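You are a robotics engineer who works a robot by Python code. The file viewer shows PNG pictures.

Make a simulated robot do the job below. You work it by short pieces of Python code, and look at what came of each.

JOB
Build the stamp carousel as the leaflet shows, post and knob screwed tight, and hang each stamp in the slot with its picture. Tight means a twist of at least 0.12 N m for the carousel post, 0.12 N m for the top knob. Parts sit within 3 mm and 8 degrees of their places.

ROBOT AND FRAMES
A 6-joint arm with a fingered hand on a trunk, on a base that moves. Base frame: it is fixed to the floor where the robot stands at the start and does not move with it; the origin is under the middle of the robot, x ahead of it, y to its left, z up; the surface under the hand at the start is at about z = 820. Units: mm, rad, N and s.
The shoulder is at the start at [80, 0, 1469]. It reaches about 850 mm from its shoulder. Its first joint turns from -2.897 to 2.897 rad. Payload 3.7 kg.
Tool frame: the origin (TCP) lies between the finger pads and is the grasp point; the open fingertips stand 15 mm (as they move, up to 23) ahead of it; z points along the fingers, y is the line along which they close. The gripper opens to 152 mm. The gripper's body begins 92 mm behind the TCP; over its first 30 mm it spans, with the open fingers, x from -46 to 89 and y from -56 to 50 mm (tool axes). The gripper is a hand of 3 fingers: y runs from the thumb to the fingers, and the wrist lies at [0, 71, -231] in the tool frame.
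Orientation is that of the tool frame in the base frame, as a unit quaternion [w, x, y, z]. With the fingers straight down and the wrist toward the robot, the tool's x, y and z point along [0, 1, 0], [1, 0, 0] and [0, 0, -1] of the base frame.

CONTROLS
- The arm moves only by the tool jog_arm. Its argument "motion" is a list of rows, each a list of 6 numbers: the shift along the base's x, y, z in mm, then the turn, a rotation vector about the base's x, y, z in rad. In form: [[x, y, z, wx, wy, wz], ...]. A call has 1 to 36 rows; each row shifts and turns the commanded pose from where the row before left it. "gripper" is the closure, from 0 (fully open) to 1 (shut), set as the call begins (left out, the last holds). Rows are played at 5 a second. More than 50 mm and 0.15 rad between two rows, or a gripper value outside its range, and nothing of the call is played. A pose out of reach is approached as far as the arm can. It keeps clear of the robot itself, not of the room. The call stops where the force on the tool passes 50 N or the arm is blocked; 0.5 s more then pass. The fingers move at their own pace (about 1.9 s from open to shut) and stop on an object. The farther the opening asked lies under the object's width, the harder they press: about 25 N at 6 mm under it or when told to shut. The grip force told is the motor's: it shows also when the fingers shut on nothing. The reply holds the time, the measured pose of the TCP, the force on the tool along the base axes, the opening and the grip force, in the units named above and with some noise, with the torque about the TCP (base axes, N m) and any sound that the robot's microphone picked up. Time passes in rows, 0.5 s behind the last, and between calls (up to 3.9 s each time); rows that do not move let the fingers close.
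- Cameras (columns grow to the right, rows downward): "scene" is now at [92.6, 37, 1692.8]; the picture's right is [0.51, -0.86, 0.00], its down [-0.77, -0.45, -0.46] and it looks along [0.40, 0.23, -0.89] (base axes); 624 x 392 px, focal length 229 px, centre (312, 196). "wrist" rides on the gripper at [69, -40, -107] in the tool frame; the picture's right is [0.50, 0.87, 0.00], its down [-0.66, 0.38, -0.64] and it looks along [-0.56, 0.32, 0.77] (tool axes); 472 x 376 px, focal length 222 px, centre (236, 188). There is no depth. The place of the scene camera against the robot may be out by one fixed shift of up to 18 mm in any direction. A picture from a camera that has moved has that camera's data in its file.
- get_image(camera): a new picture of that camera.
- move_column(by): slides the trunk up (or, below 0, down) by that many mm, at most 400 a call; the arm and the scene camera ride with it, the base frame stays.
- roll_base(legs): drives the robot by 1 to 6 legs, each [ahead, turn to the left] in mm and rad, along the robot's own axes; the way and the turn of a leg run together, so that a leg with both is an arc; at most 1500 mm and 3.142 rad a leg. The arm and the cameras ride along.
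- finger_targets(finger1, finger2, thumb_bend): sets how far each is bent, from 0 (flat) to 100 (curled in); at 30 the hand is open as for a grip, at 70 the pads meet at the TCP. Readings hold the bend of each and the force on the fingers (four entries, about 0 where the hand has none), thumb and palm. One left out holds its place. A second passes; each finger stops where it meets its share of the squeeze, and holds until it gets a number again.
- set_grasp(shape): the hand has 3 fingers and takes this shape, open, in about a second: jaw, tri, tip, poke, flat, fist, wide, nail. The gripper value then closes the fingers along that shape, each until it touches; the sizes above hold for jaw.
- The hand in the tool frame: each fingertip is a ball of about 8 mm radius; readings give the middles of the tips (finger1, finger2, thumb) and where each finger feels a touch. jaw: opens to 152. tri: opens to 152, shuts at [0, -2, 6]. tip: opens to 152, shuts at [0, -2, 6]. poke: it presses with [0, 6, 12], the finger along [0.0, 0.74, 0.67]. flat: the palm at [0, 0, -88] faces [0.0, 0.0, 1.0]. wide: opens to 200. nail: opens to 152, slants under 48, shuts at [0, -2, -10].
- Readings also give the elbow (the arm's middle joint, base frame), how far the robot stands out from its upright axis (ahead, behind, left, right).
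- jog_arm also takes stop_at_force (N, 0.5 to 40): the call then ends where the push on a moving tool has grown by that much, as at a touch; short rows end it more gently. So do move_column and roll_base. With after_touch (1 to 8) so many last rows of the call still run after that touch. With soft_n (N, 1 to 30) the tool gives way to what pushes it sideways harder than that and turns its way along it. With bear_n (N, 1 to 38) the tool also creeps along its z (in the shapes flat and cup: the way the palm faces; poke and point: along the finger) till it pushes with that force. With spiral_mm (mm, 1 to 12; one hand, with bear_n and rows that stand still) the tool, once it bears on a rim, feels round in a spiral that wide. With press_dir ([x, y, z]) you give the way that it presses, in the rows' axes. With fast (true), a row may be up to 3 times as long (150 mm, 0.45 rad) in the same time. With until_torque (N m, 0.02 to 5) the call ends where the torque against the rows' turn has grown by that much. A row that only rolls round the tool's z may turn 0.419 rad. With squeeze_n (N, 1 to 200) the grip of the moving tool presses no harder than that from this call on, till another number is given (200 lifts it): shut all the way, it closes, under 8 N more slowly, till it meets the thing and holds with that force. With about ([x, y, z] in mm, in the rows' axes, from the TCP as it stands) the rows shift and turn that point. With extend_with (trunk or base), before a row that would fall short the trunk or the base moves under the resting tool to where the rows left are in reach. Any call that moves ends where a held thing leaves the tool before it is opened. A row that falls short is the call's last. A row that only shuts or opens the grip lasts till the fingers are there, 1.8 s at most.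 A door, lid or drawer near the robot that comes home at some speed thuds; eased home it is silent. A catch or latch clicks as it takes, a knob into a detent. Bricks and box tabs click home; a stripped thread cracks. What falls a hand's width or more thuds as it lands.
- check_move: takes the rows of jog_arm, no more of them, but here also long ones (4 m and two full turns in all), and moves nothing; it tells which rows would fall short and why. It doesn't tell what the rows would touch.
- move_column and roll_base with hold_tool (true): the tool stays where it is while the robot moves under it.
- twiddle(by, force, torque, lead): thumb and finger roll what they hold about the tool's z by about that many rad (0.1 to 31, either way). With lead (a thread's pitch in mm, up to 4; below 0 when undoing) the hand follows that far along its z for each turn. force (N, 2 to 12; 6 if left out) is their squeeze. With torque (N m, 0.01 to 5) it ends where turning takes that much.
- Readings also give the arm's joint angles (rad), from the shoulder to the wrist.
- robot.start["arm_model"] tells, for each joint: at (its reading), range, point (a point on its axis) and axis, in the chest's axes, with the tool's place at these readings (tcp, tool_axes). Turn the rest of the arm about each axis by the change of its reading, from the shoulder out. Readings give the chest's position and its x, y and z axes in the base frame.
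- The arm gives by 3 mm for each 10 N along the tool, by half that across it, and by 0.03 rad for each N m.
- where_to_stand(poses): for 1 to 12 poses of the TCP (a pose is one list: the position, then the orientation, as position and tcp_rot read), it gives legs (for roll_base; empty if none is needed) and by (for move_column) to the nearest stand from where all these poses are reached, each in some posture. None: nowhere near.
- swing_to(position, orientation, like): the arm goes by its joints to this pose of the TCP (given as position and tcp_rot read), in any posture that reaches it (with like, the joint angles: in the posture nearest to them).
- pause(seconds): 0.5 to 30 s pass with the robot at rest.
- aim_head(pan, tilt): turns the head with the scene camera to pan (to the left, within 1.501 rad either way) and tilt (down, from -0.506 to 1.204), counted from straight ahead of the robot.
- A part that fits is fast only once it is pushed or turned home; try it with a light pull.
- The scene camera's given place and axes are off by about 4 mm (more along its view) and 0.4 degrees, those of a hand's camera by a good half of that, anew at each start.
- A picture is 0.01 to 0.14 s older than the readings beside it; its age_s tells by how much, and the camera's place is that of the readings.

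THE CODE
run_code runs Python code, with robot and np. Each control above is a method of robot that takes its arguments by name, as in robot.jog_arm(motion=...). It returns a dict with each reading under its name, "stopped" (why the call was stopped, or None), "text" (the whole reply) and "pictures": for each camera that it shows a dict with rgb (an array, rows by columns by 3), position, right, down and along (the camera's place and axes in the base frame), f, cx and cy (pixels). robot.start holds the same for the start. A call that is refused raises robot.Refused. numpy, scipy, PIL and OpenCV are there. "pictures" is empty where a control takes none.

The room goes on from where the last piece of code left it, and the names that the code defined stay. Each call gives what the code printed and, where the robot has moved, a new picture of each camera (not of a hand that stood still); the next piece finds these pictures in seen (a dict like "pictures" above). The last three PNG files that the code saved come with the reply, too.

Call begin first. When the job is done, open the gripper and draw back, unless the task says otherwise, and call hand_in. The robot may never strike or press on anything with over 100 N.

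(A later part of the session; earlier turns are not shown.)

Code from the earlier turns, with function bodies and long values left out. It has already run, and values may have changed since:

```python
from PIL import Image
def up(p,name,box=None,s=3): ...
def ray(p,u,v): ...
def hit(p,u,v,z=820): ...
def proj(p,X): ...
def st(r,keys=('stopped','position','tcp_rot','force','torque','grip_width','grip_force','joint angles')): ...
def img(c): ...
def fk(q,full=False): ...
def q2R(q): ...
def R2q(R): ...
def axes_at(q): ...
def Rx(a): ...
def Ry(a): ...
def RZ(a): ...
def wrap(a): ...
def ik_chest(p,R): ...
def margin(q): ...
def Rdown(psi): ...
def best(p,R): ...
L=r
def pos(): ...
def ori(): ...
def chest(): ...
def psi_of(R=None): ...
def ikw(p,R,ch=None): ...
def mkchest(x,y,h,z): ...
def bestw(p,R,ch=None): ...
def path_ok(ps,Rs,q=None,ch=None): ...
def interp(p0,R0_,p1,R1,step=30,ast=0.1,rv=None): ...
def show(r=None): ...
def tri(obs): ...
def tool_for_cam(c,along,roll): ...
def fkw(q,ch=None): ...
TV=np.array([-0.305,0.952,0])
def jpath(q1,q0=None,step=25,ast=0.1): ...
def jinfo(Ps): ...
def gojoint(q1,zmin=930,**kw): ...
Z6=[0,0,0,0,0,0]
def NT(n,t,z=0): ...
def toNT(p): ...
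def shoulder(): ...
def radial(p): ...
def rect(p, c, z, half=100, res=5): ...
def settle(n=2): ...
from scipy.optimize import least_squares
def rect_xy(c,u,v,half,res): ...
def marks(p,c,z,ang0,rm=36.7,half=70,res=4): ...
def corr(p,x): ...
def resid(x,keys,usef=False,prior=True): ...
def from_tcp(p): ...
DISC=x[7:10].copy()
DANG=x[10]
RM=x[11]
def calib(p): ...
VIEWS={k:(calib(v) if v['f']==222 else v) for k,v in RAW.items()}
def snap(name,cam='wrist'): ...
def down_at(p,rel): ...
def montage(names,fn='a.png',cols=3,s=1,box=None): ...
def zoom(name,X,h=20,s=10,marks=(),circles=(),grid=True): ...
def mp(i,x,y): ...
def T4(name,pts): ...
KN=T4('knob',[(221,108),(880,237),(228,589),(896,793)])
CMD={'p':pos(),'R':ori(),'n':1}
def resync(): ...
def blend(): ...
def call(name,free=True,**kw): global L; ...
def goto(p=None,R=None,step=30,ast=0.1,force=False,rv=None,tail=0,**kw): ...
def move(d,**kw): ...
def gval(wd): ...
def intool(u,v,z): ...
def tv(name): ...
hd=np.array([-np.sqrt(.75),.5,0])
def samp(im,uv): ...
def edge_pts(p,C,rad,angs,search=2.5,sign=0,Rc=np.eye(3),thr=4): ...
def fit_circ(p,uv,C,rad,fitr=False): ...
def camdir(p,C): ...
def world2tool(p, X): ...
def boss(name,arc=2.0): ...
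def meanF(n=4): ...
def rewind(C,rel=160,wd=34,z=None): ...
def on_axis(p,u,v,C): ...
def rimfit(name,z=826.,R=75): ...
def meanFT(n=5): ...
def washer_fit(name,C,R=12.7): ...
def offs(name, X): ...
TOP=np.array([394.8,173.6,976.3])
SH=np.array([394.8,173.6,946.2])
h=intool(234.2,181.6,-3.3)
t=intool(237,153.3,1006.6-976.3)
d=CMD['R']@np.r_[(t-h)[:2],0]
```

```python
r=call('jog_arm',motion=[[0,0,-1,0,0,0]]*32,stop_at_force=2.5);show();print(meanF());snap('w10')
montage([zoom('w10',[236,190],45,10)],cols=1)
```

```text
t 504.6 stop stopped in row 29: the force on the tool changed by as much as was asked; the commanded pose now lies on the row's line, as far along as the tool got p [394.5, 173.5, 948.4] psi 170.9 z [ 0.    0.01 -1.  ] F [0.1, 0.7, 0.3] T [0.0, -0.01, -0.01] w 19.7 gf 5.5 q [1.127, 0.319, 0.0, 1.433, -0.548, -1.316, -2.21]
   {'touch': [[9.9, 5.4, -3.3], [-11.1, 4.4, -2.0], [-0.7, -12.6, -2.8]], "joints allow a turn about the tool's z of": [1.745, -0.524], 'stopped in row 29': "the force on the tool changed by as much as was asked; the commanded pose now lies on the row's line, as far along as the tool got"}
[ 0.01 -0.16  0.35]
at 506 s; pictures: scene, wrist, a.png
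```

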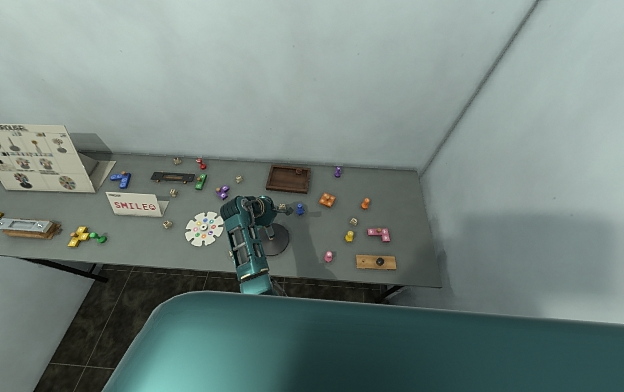

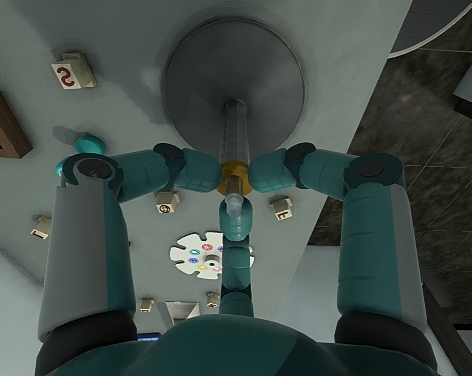

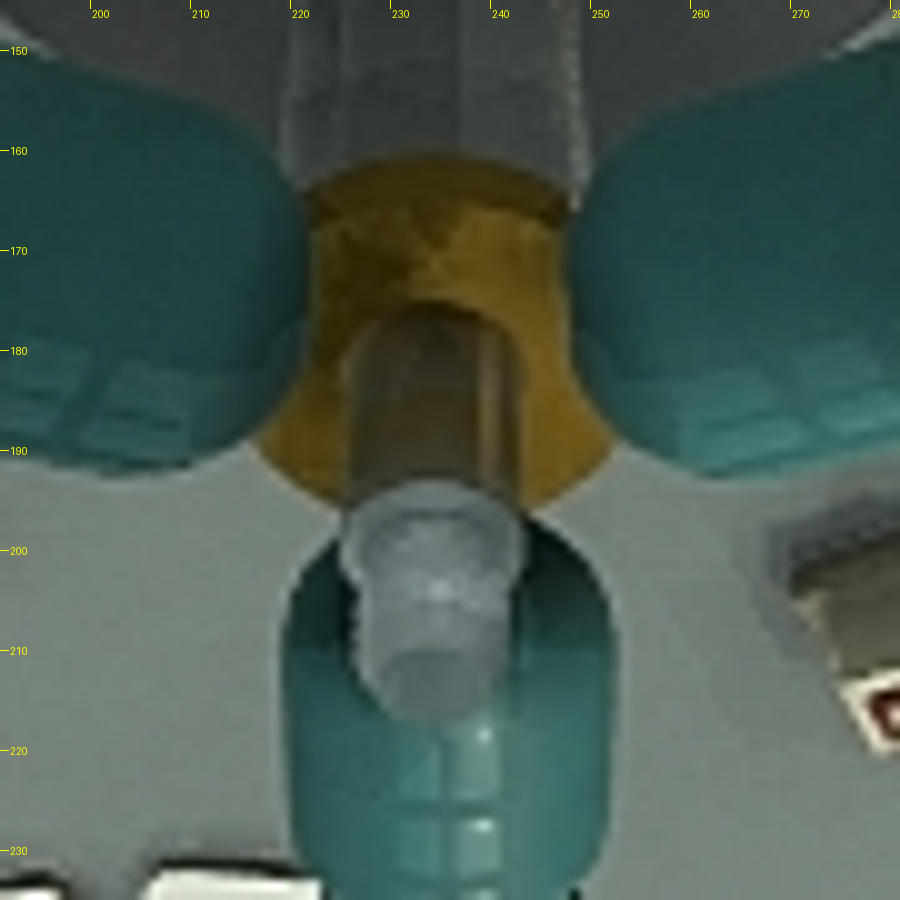

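```python
call('jog_arm',motion=[Z6]*3,gripper=gval(40),squeeze_n=20);show();snap('w11')
goto(np.r_[TOP[:2],1010],step=15,tail=1)
call('set_grasp',shape='tip');call('jog_arm',motion=[Z6],gripper=gval(70))
goto(np.r_[TOP[:2],1010]+NT(0,-50),down_at(TOP,150),step=20,tail=2);snap('w12')
montage([zoom('w11',[236,190],45,8),zoom('w12',SH,30,12,[TOP],[(SH+[0,0,5],12.5),(SH,12.5)])],cols=2)
```

```text
t 507.6 stop None p [394.5, 173.4, 948.3] psi 170.9 z [ 0.    0.01 -1.  ] F [-0.5, 0.7, -1.0] T [0.0, 0.01, -0.02] w 39.0 gf 0.1 q [1.127, 0.319, 0.0, 1.433, -0.548, -1.316, -2.21]
   {'mean force': [-0.03, 0.01, 0.21], "joints allow a turn about the tool's z of": [1.745, -0.524]}
at 514 s; pictures: scene, wrist, a.png
```

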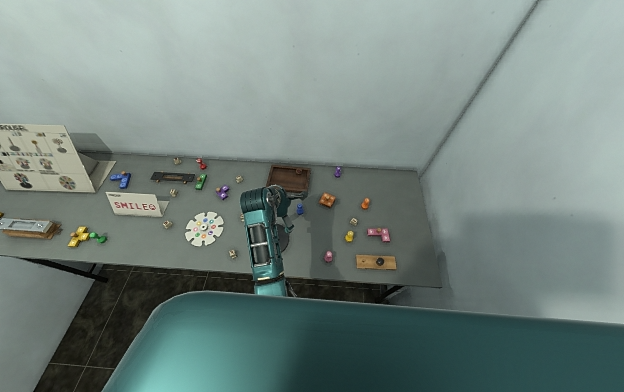

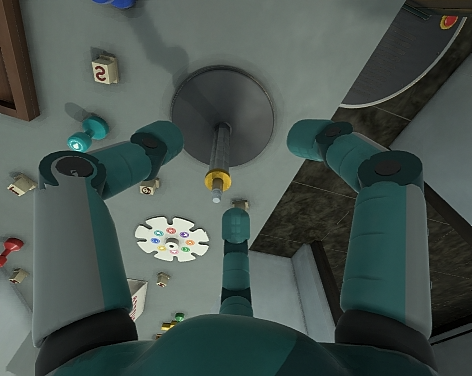

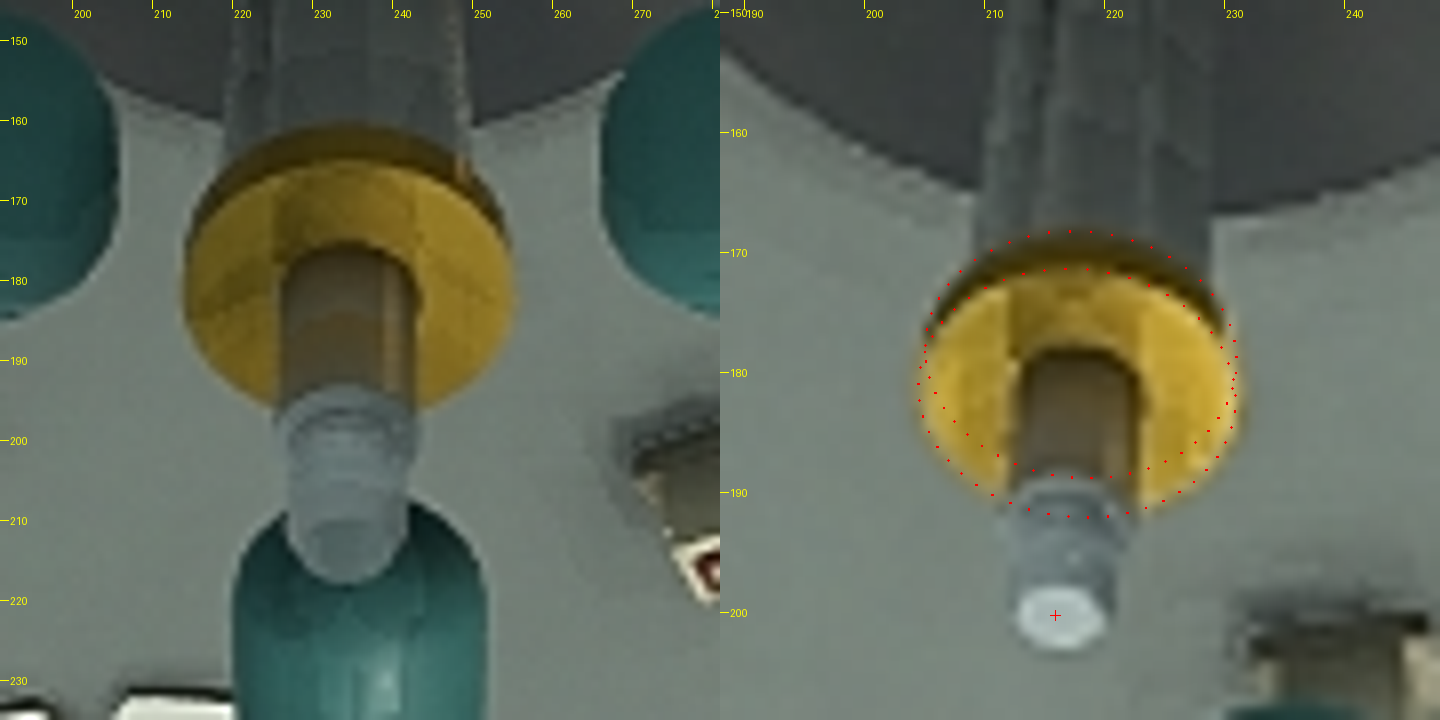

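```python
p=NT(429,-60,1030);goto(p,down_at(p,135))
call('roll_base',legs=[[270,0]]);show();print(toNT(shoulder()))
p=np.r_[DISC[:2],1020];goto(p,down_at(p,135))
call('move_column',by=-70)
p=np.r_[DISC[:2],880];goto(p,down_at(p,135),tail=3,gripper=gval(50));show();snap('h0')
HUB=DISC+[0,0,14]
montage([zoom(n,HUB,32,8,[HUB],[(HUB,13.5),(HUB,5.2),(DISC,13.5)]) for n in('d1','d2','d3','d6','d7','h0')],cols=3)
```

```text
t 517.6 stop None p [344.1, 336.0, 1027.9] psi 157.8 z [ 0.  0. -1.] F [0.5, 0.1, -0.5] T [0.0, 0.0, 0.01] w 70.2 gf 0.0 q [1.353, 0.309, 0.0, 1.763, -0.536, -1.59, -2.374]
[  -0.28  176.99 1479.1 ]
t 521.8 stop None p [331.8, 458.1, 878.7] psi 172.3 z [ 0.    0.01 -1.  ] F [-0.1, 0.6, -0.1] T [-0.02, 0.01, 0.01] w 49.3 gf 0.1 q [1.121, 0.417, 0.0, 1.283, -0.552, -1.262, -2.194]
   {'mean force': [0.28, 0.02, -0.37], "joints allow a turn about the tool's z of": [1.396, -0.524]}
at 522 s; pictures: scene, wrist, a.png
```

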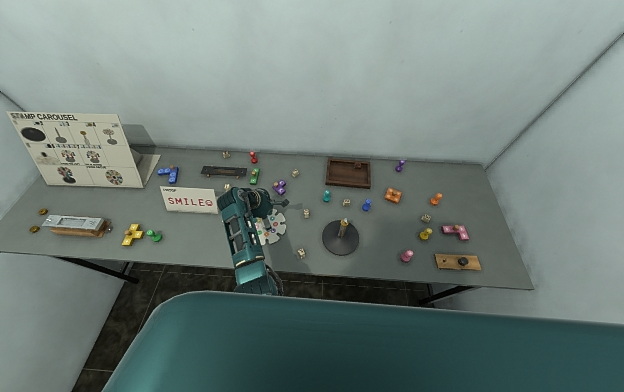

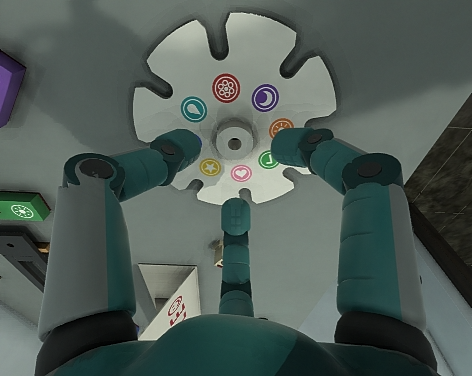

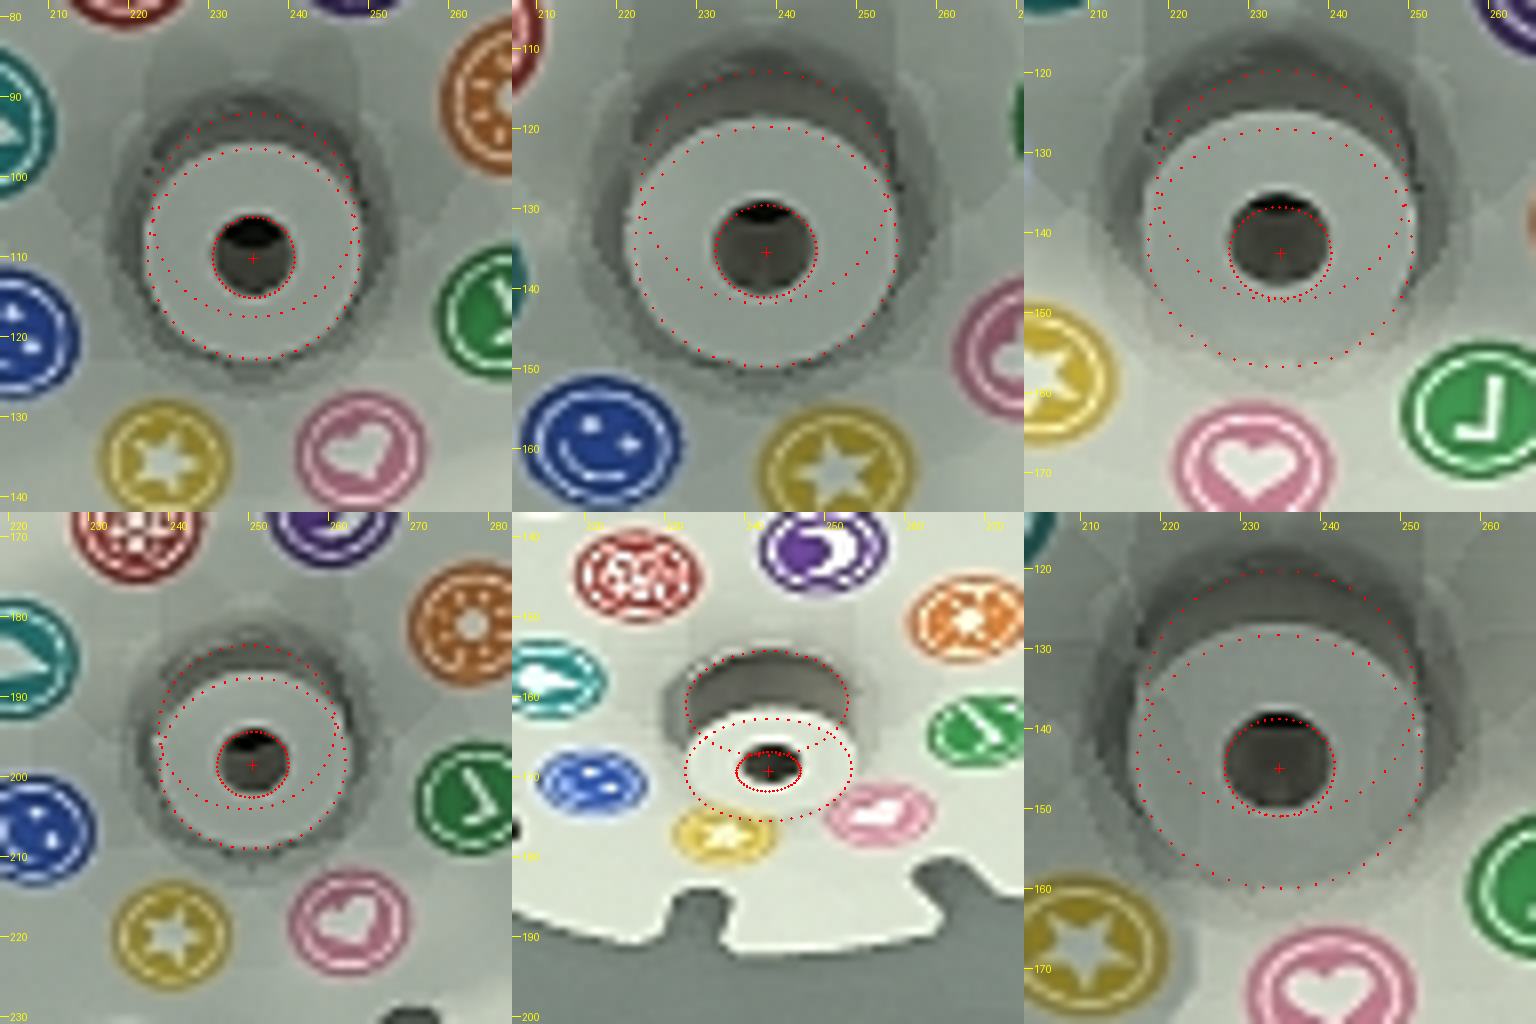

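```python
HUB=DISC+[0,0,12.6]
def hole_fit(name,C,R=5.2):
    p=VIEWS[name];uv=edge_pts(p,C,R,np.linspace(0,2*np.pi,40),search=2.5,sign=1);return fit_circ(p,uv,C,R,True)
for n in('d1','d2','d3','d6','d7','h0'): print(n,hole_fit(n,HUB))
GC=np.array([0.4,0.8,0])
d=offs('h0',hole_fit('h0',HUB)[0]);print(d)
goto(np.r_[(CMD['p']+d)[:2],845],step=12,tail=3,gripper=gval(42));snap('h1');c=hole_fit('h1',HUB);d=offs('h1',c[0]);print(c,d)
move(d)
r=call('jog_arm',motion=[[0,0,-1,0,0,0]]*14,stop_at_force=2.5);show();snap('h2')
montage([zoom('h2',[236,170],60,8)],cols=1)
```

```text
d1 (array([332.41, 458.84, 833.79]), np.float64(5.107024992238117), np.float64(0.10171777241357027), 40)
d2 (array([332.79, 458.68, 833.79]), np.float64(5.226907582809114), np.float64(0.09770815474413519), 40)
d3 (array([332.97, 458.09, 833.79]), np.float64(5.187446338433731), np.float64(0.10978712318680506), 40)
d6 (array([332.24, 458.62, 833.79]), np.float64(5.117737105887498), np.float64(0.15020803116355674), 40)
d7 (array([331.88, 458.34, 833.79]), np.float64(5.010301138439804), np.float64(0.15830591274976236), 40)
h0 (array([332.64, 458.76, 833.79]), np.float64(5.183555825057111), np.float64(0.07991929669100672), 40)
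[1.21 0.77 0.  ]
(array([331.45, 458.57, 833.79]), np.float64(5.219899153271231), np.float64(0.09837318940675299), 40) [-0.63 -0.16  0.  ]
t 525.5 stop stopped in row 8: the force on the tool changed by as much as was asked; the commanded pose now lies on the row's line, as far along as the tool got p [333.2, 460.3, 840.9] psi 172.3 z [ 0.  0. -1.] F [-0.4, -1.2, 0.8] T [0.06, 0.0, 0.02] w 42.0 gf 0.1 q [1.121, 0.44, 0.0, 1.1, -0.585, -1.127, -2.103]
   {"joints allow a turn about the tool's z of": [0.873, -0.698], 'stopped in row 8': "the force on the tool changed by as much as was asked; the commanded pose now lies on the row's line, as far along as the tool got"}
at 525 s; pictures: scene, wrist, a.png
```

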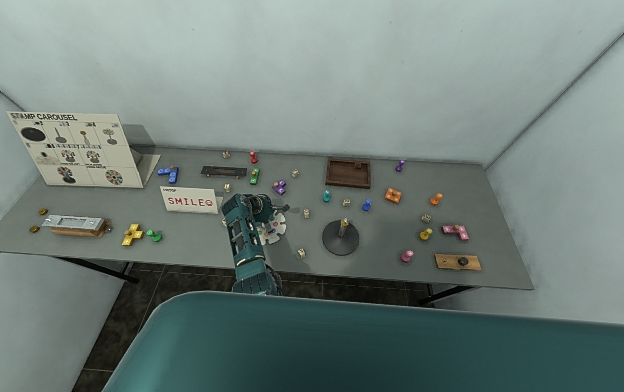

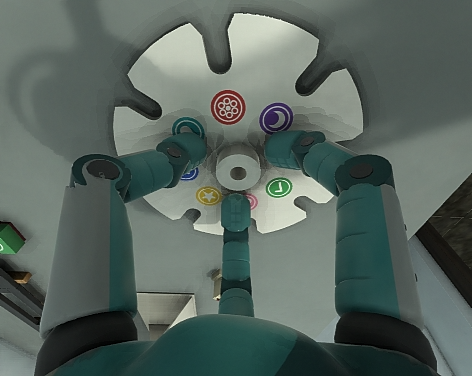

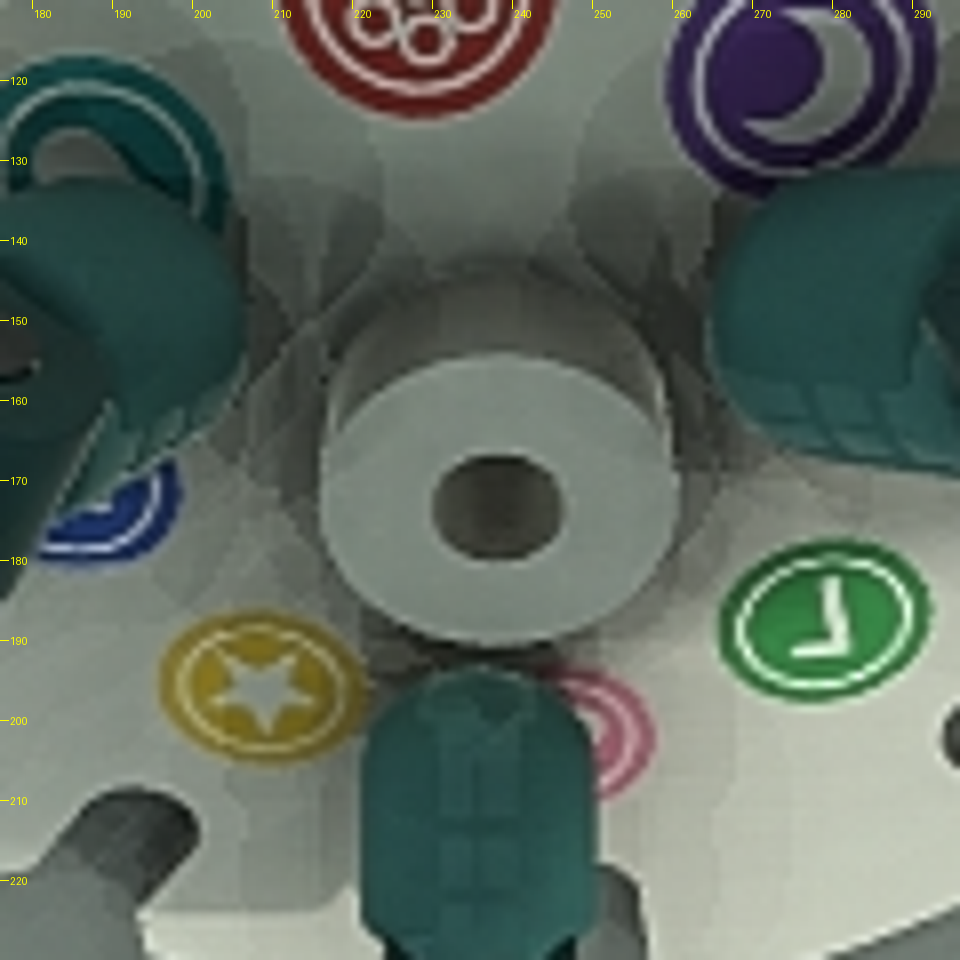

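```python
def creep(dz=-0.7,n=10,thr=1.2):
    for i in range(n):
        r=call('jog_arm',motion=[[0,0,dz,0,0,0]]+[Z6]*3,free=False);F=np.array(r['mean force'])
        print(r['position'],F,r.get('touch'))
        if np.linalg.norm(F)>thr: break
print(meanF());creep()
```

```text
[0.05 0.03 0.56]
[333.1, 460.2, 840.7] [-0.2   0.26  2.54] [[24.8, 12.7, 16.0], [-24.1, 14.1, 15.5], None]
at 527 s; pictures: scene, wrist
```

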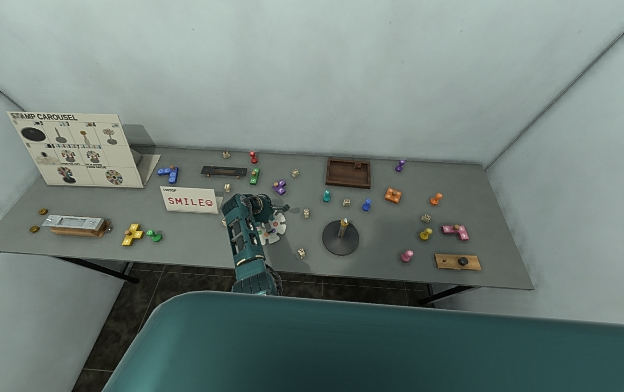

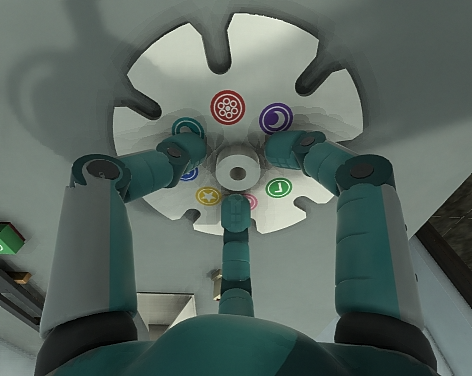

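```python
c=hole_fit('h2',HUB);d=offs('h2',c[0]);print(c,d)
move(d*0.7+[0,0,0.9]);print(meanF(),L['position'])
r=call('jog_arm',motion=[Z6]*8,gripper=1.0,squeeze_n=14);show();snap('h3')
move([0,0,10],step=3,tail=4);show();snap('h4')
montage([zoom(n,[236,170],50,7) for n in('h3','h4')],cols=2)
```

```text
(array([331.19, 459.54, 833.79]), np.float64(5.235778858507671), np.float64(0.07112767474331338), 40) [-1.11 -0.08  0.  ]
[ 0.02 -0.06  0.63] [331.3, 459.7, 839.5]
t 531.3 stop None p [331.5, 459.8, 839.1] psi 172.3 z [ 0.  0. -1.] F [0.2, 1.0, 0.3] T [0.0, 0.02, -0.01] w 24.0 gf 13.8 q [1.119, 0.435, 0.0, 1.105, -0.586, -1.129, -2.101]
   {'mean force': [-0.16, -0.1, 0.23], 'touch': [[12.9, 7.3, 4.9], [-12.9, 5.9, 6.1], [0.3, -12.9, 5.6]], "joints allow a turn about the tool's z of": [1.047, -0.698]}
t 533.0 stop None p [331.6, 458.5, 850.8] psi 172.3 z [ 0.  0. -1.] F [0.3, -0.7, -0.2] T [0.01, 0.01, -0.01] w 24.0 gf 13.8 q [1.119, 0.428, 0.0, 1.157, -0.574, -1.168, -2.129]
   {'mean force': [-0.12, 0.04, -0.61], 'touch': [[12.6, 7.1, 6.6], [-11.7, 7.9, 6.0], [0.8, -12.8, 5.7]], "joints allow a turn about the tool's z of": [1.047, -0.698]}
at 533 s; pictures: scene, wrist, a.png
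```

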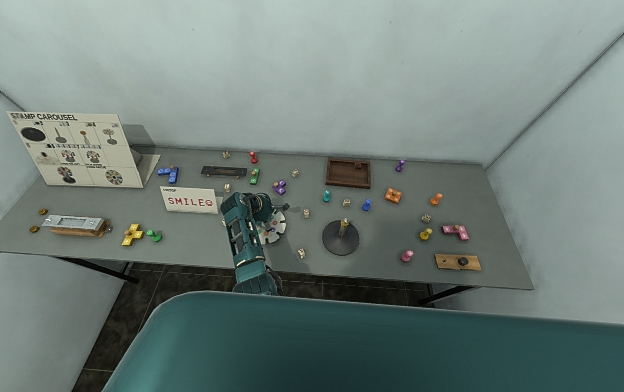

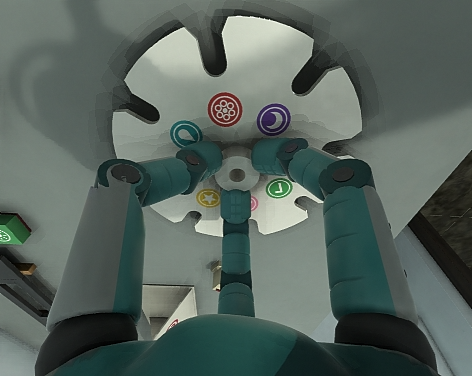

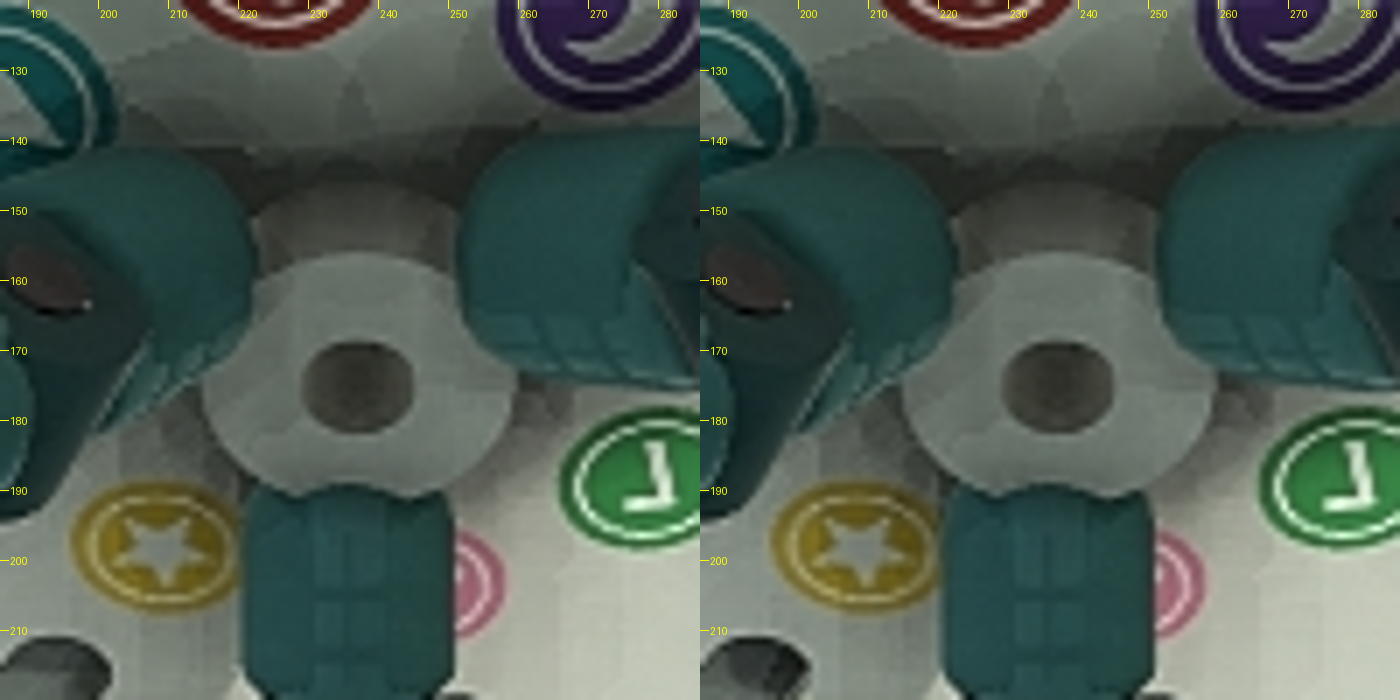

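```python
HT=hole_fit('h3',HUB)[0];HTt=world2tool(VIEWS['h3'],HT);print('hub top in tool',HTt)
move([0,0,100],step=15)
call('move_column',by=L['trunk travel left (down, up)'][1]-1);show()
R=down_at(TOP,135)
for i,(dx,rel) in enumerate([((-60,-105),135),((45,105),135)]):
    pass
ex=R@np.array([0.5,0.866,0]);fw=R@hd
p=np.r_[TOP[:2],1025]-ex*105*np.sign(ex@(-TV))-fw*40;print(toNT(p));goto(p,R,step=20,tail=3);show();w=snap('h5')
montage([zoom('h5',TOP,40,10,[TOP],[(TOP,3),(SH+[0,0,5],12.5)])],cols=1)
```

```text
hub top in tool [-0.21  1.57  5.41]
t 536.3 stop None p [331.9, 459.7, 1019.8] psi 172.3 z [-0.  0. -1.] F [-1.3, 0.1, -0.3] T [-0.01, 0.01, -0.01] w 23.5 gf 13.9 q [1.119, 0.45, 0.0, 1.501, -0.527, -1.482, -2.325]
   {'touch': [[13.6, 6.9, 5.8], [-11.6, 6.8, 6.5], [-0.6, -13.1, 5.9]]}
[ 318.65   66.86 1025.  ]
t 540.6 stop None p [283.0, 159.1, 1026.2] psi 135.9 z [-0. -0. -1.] F [-0.9, 0.8, -0.4] T [0.01, 0.0, -0.01] w 23.3 gf 14.0 q [1.735, 0.056, 0.0, 2.108, -0.539, -1.674, -2.423]
   {'mean force': [-0.1, -0.37, -0.53], 'touch': [[12.2, 7.3, 5.7], [-11.7, 6.7, 4.9], [0.1, -12.9, 5.5]], "joints allow a turn about the tool's z of": [0.524, -0.524]}
at 541 s; pictures: scene, wrist, a.png
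```

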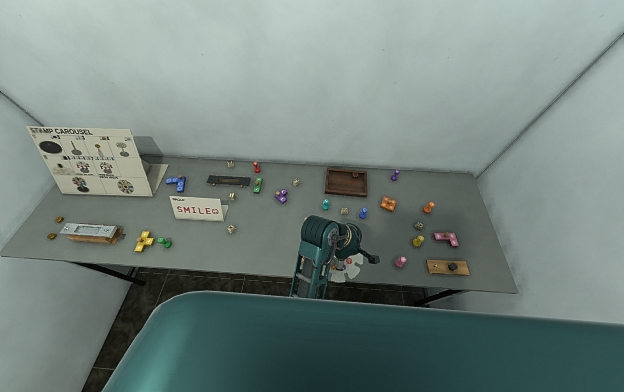

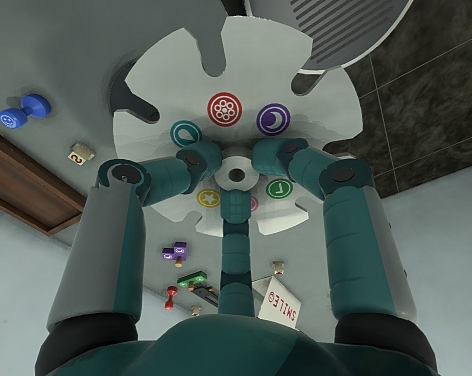

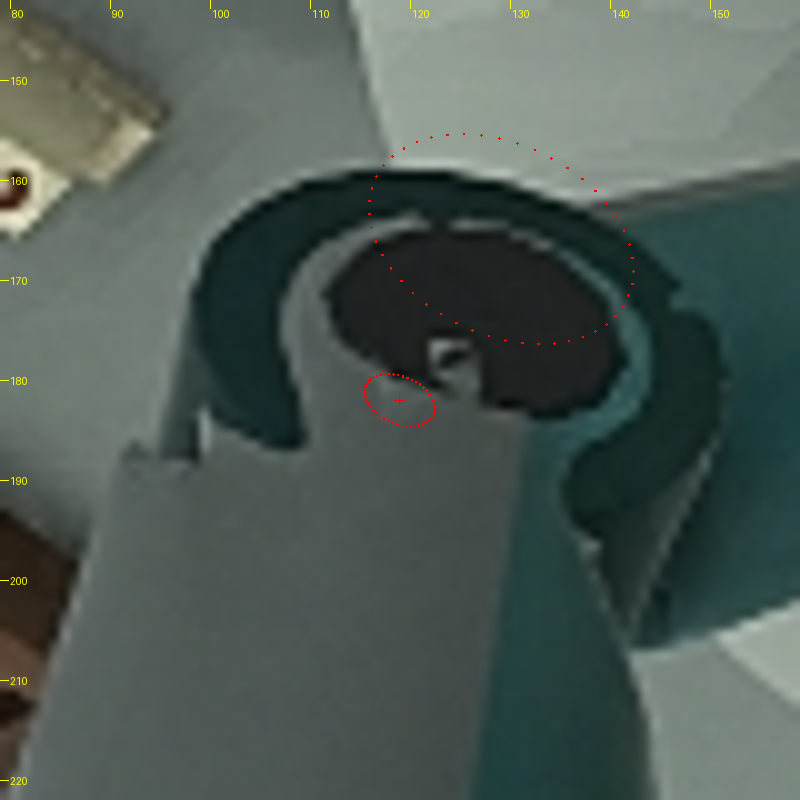

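```python
for nm,(u,v) in (('h6',(85,110)),('h7',(392,110))):
    t=intool(u,v,44);p=TOP-R@t;print(toNT(p));goto(p,R,step=25,tail=3);show();snap(nm)
montage([zoom(n,TOP,30,12,[TOP],[(TOP,3),(SH+[0,0,5],12.5)]) for n in('h6','h7')],cols=2)
for n in('w12','h6','h7'): print(washer_fit(n,SH+[0,0,5],12.5))
```

```text
[ 355.45  121.99 1020.3 ]
t 542.3 stop None p [301.6, 224.2, 1021.2] psi 135.4 z [-0.01  0.   -1.  ] F [-0.4, -0.1, 0.2] T [0.02, -0.02, 0.0] w 23.3 gf 14.1 q [1.548, 0.14, 0.0, 1.983, -0.62, -1.733, -2.258]
   {'mean force': [-0.06, -0.02, -0.59], 'touch': [[12.1, 7.6, 4.4], [-12.2, 6.6, 4.3], [-0.4, -13.1, 6.1]], "joints allow a turn about the tool's z of": [0.524, -0.698]}
[ 533.63    9.76 1020.3 ]
t 545.2 stop None p [505.2, 174.7, 1021.2] psi 135.4 z [ 0.  0. -1.] F [0.0, -0.3, -0.9] T [-0.01, 0.01, 0.03] w 23.2 gf 13.8 q [1.77, 0.705, 0.0, 1.038, -0.546, -1.299, -2.225]
   {'mean force': [0.29, 0.3, -0.66], 'touch': [[13.2, 7.3, 5.0], [-12.3, 6.5, 5.3], [-0.4, -13.0, 6.4]], "joints allow a turn about the tool's z of": [0.698, -0.524]}
(array([394.69, 173.41, 951.2 ]), np.float64(12.509728085872185), np.float64(0.11627517858297587), 44)
(array([394.45, 173.75, 951.2 ]), np.float64(12.305171431442977), np.float64(0.21696283971831587), 40)
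(array([393.13, 174.17, 951.2 ]), np.float64(12.359960105971583), np.float64(0.1218472705825322), 42)
at 545 s; pictures: scene, wrist, a.png
```

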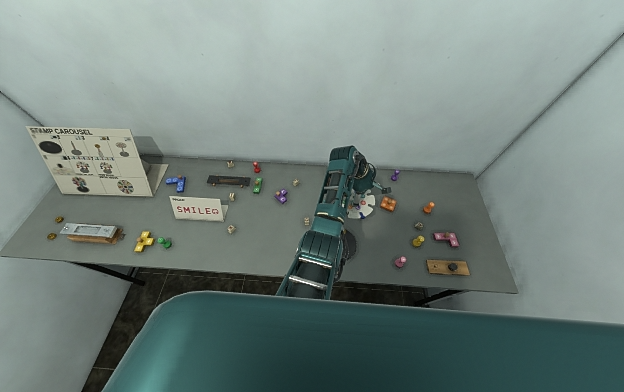

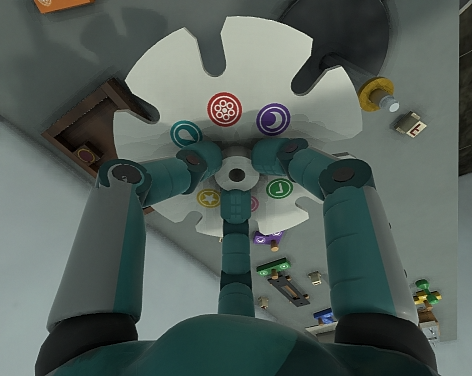

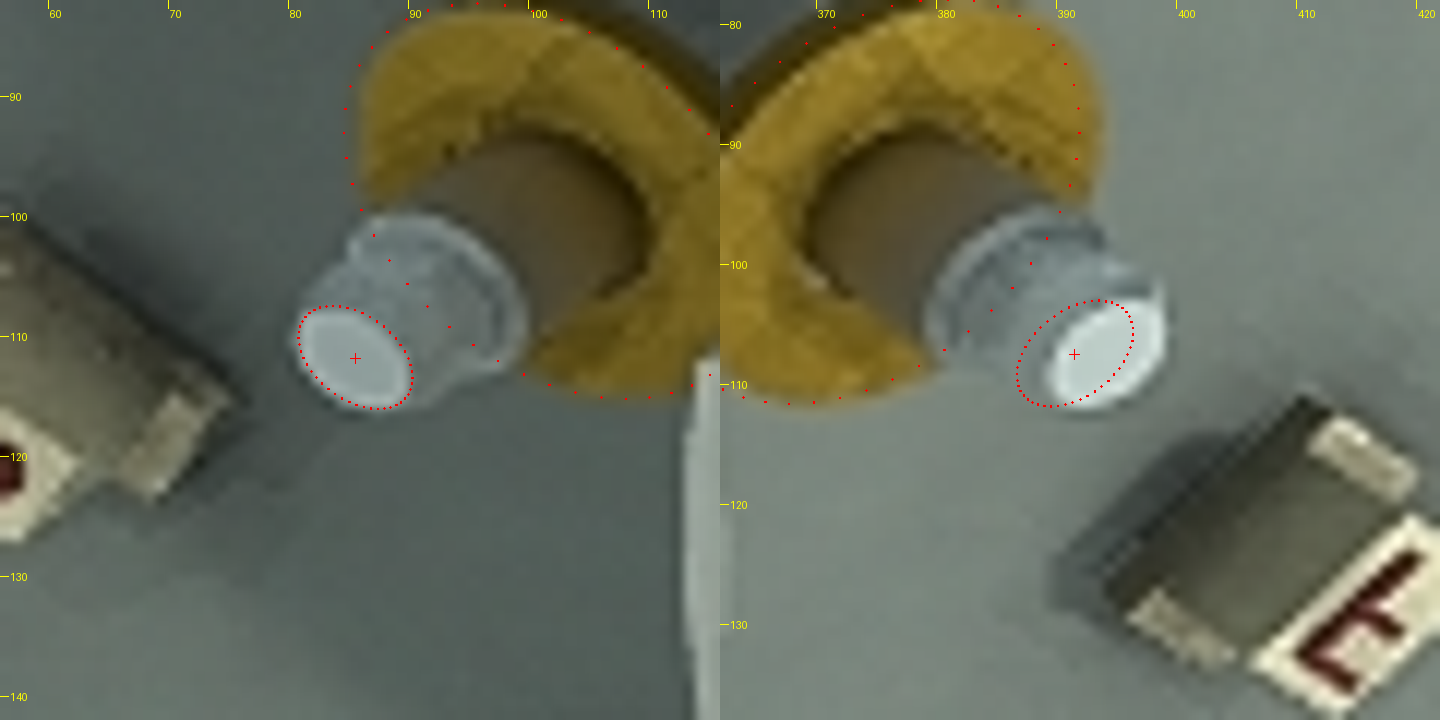

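```python
TOP=np.array([394.3,173.7,976.3]);SH=np.array([394.3,173.7,946.2])
c=hole_fit('h7',hit(VIEWS['h7'],237,175.3,VIEWS['h7']['tcp'][2]-5.4));ht=world2tool(VIEWS['h7'],c[0]);print(ht)
p=TOP-R@np.r_[ht[:2],0];goto(np.r_[p[:2],1008],R,step=20,tail=2);show();w=snap('h8')
e=world2tool(w,TOP);print('tip in tool',e)
move(CMD['R']@np.r_[(e-ht)[:2],0]*0.6+[0,0,-5])
r=call('jog_arm',motion=[[0,0,-1,0,0,0]]*34,stop_at_force=2.5);show();print(meanF());snap('h9')
montage([zoom('h9',[236,170],50,9)],cols=1)
```

```text
[0.35 1.13 4.53]
t 547.3 stop None p [396.2, 175.4, 1006.7] psi 135.4 z [ 0.  0. -1.] F [-0.6, 0.2, 0.6] T [0.0, -0.02, -0.01] w 23.7 gf 14.2 q [1.738, 0.344, 0.0, 1.625, -0.539, -1.508, -2.318]
   {'mean force': [-0.53, 0.08, -0.85], 'touch': [[13.4, 7.2, 5.0], [-12.4, 7.2, 4.2], [-0.5, -13.4, 6.2]], "joints allow a turn about the tool's z of": [0.873, -0.524]}
tip in tool [ 1.98  1.8  31.4 ]
t 555.4 stop stopped in row 34: the force on the tool changed by as much as was asked; the commanded pose now lies on the row's line, as far along as the tool got p [396.9, 171.7, 971.5] psi 135.4 z [ 0.  0. -1.] F [-0.6, 0.4, 0.0] T [-0.02, 0.02, 0.0] w 24.1 gf 13.8 q [1.742, 0.321, 0.0, 1.522, -0.546, -1.398, -2.253]
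   {'touch': [[13.2, 7.1, 4.8], [-12.2, 6.6, 5.0], [0.1, -13.1, 5.2]], "joints allow a turn about the tool's z of": [1.222, -0.524], 'stopped in row 34': "the force on the tool changed by as much as was asked; the commanded pose now lies on the row's line, as far along as the tool got"}
[0.05 0.18 0.88]
at 557 s; pictures: scene, wrist, a.png
```

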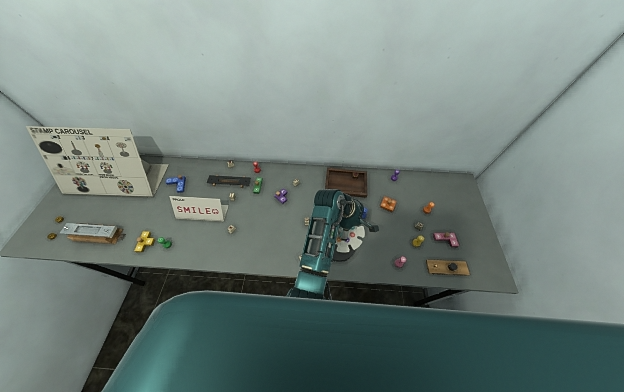

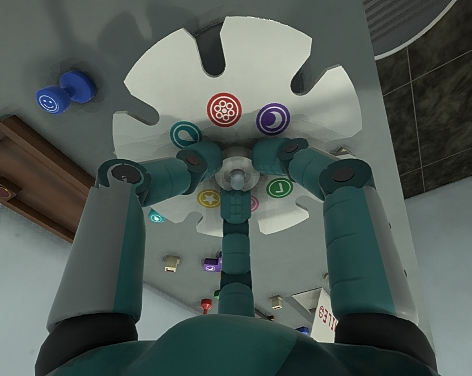

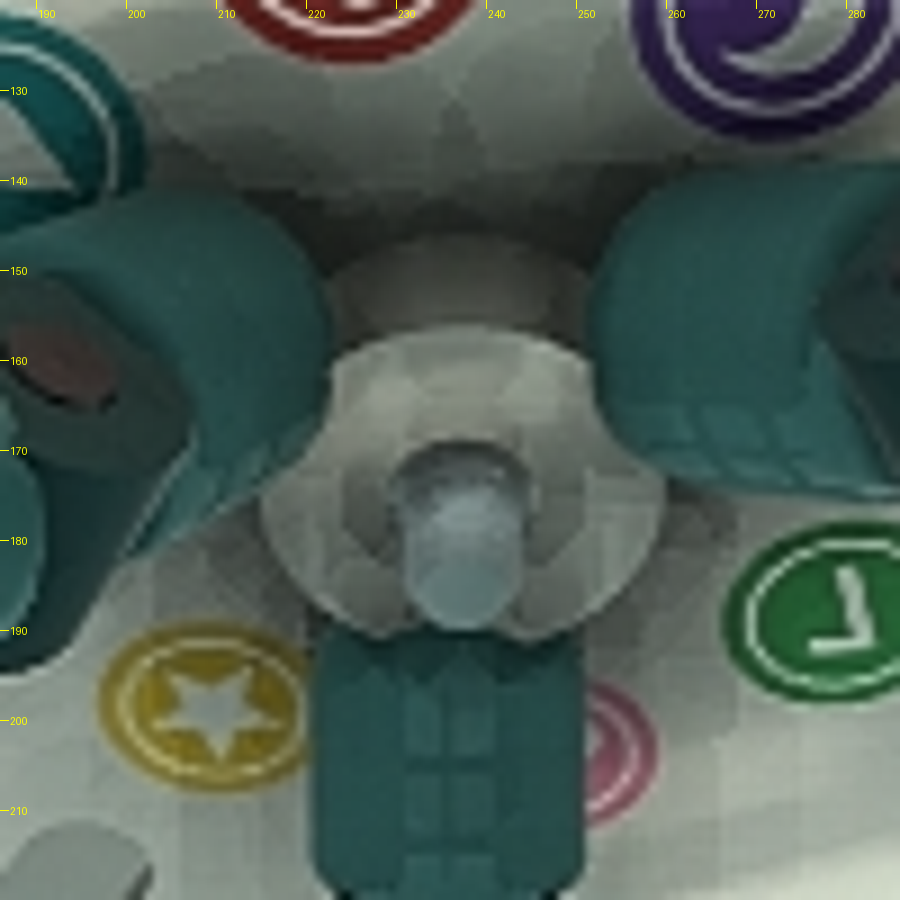

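```python
call('jog_arm',motion=[Z6]*3,gripper=gval(50),squeeze_n=20);show()
move([0,0,60],step=15,tail=2,gripper=gval(60));w=snap('k0')
call('jog_arm',motion=[Z6]*4,gripper=0.1);w=snap('k1')
def disc_fit(name,c,z,ang0,rm=RM,fitz=False):
    p=VIEWS[name];o=marks(p,c,z,ang0,rm)
    ks=list(o)
    def res(x):
        zz=x[3] if fitz else z
        return np.concatenate([proj(p,np.array([x[0]+rm*np.cos(x[2]+k*np.pi/4),x[1]+rm*np.sin(x[2]+k*np.pi/4),zz]))-o[k][0] for k in ks])
    f=least_squares(res,[c[0],c[1],ang0,z],loss='soft_l1',f_scale=0.3)
    return np.r_[f.x[:2],f.x[3] if fitz else z],f.x[2],len(ks),np.median(np.abs(f.fun))
CANG=DANG+np.radians(135.4-172.3)
print(disc_fit('k1',TOP,955,CANG,fitz=True))
Image.fromarray(rect(w,TOP,955)).save('a.png')
```

```text
t 559.2 stop None p [396.7, 173.1, 971.6] psi 135.4 z [ 0.  0. -1.] F [0.6, 0.3, 1.6] T [0.04, 0.03, 0.01] w 50.9 gf 0.0 q [1.742, 0.323, 0.0, 1.522, -0.546, -1.398, -2.255]
   {'mean force': [-0.06, -0.23, 1.19], 'touch': [[30.1, 14.5, 16.4], [-31.1, 14.8, 15.5], None], "joints allow a turn about the tool's z of": [1.222, -0.524]}
(array([394.43, 173.46, 952.92]), np.float64(-1.6013952486184264), 8, np.float64(0.03328984170766347))
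at 563 s; pictures: scene, wrist, a.png
```

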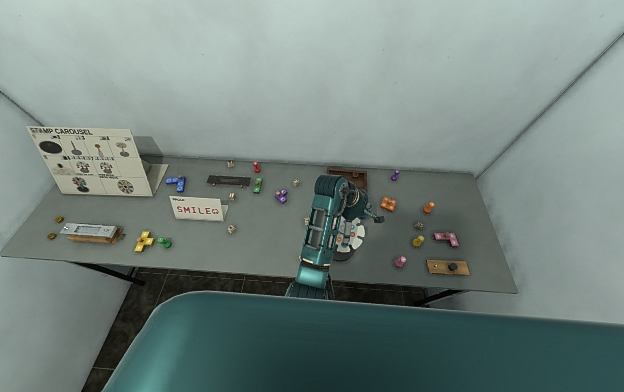

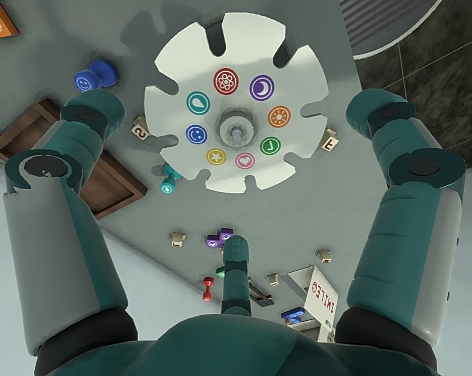

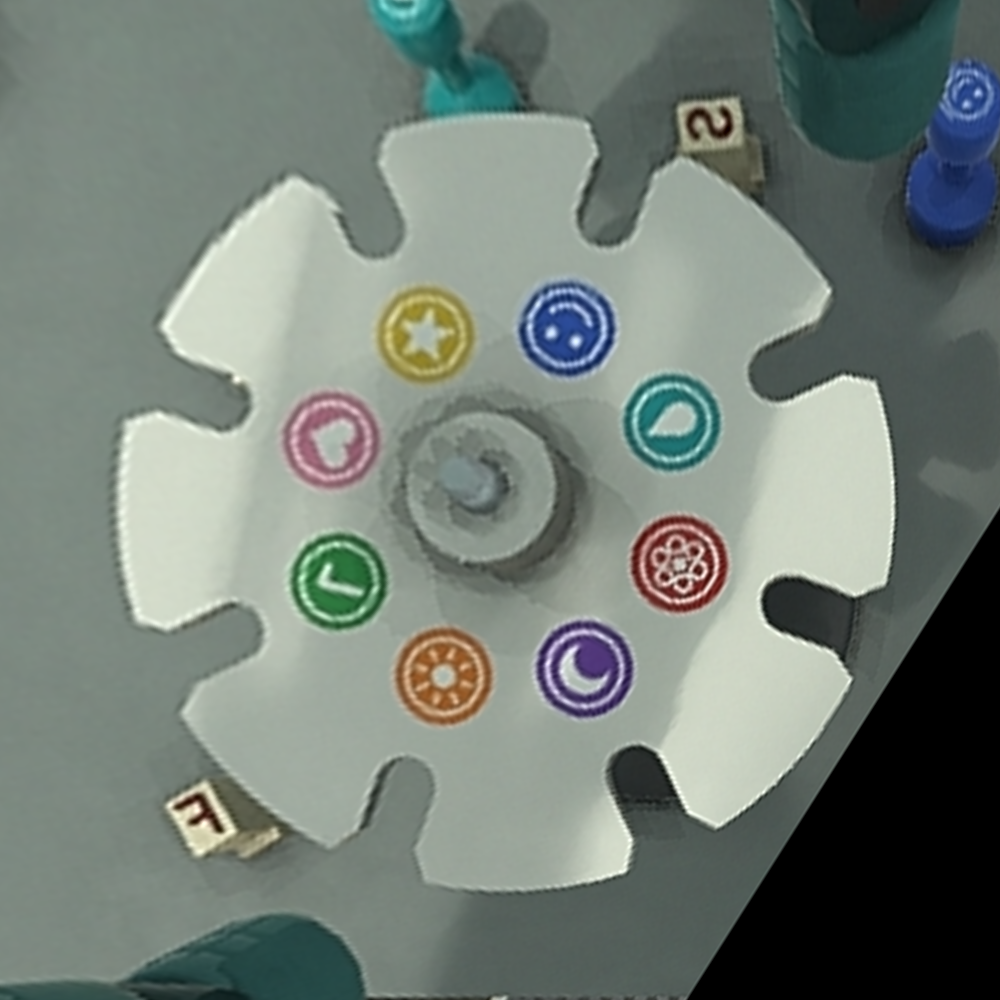

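```python
CANG=-1.601
call('jog_arm',motion=[Z6],gripper=gval(50))
call('roll_base',legs=[[-270,0]]);show();print(toNT(shoulder()))
p=np.r_[KN[:2],1020];goto(p,down_at(p,135))
call('move_column',by=-80)
goto(np.r_[KN[:2],890],down_at(KN,135),tail=3);show();snap('k2')
montage([zoom(n,KN,36,10,[KN],[(KN,14),([KN[0],KN[1],826.5],14)]) for n in('w2','r1','r3','k2')],cols=2)
```

```text
t 567.5 stop None p [479.2, -87.1, 1030.8] psi 135.2 z [ 0. -0. -1.] F [0.3, -0.4, 0.4] T [0.02, -0.01, 0.04] w 50.5 gf 0.0 q [1.742, 0.365, 0.0, 1.686, -0.536, -1.576, -2.363]
[  -1.37  -96.33 1478.42]
t 571.9 stop None p [463.4, -257.7, 890.0] psi 114.1 z [-0.01 -0.   -1.  ] F [-0.3, 0.3, -0.1] T [0.02, 0.0, -0.04] w 50.5 gf 0.1 q [2.122, 0.375, 0.0, 1.428, -0.546, -1.36, -2.246]
   {'mean force': [0.38, 0.11, -0.16], "joints allow a turn about the tool's z of": [1.571, -0.524]}
at 572 s; pictures: scene, wrist, a.png
```

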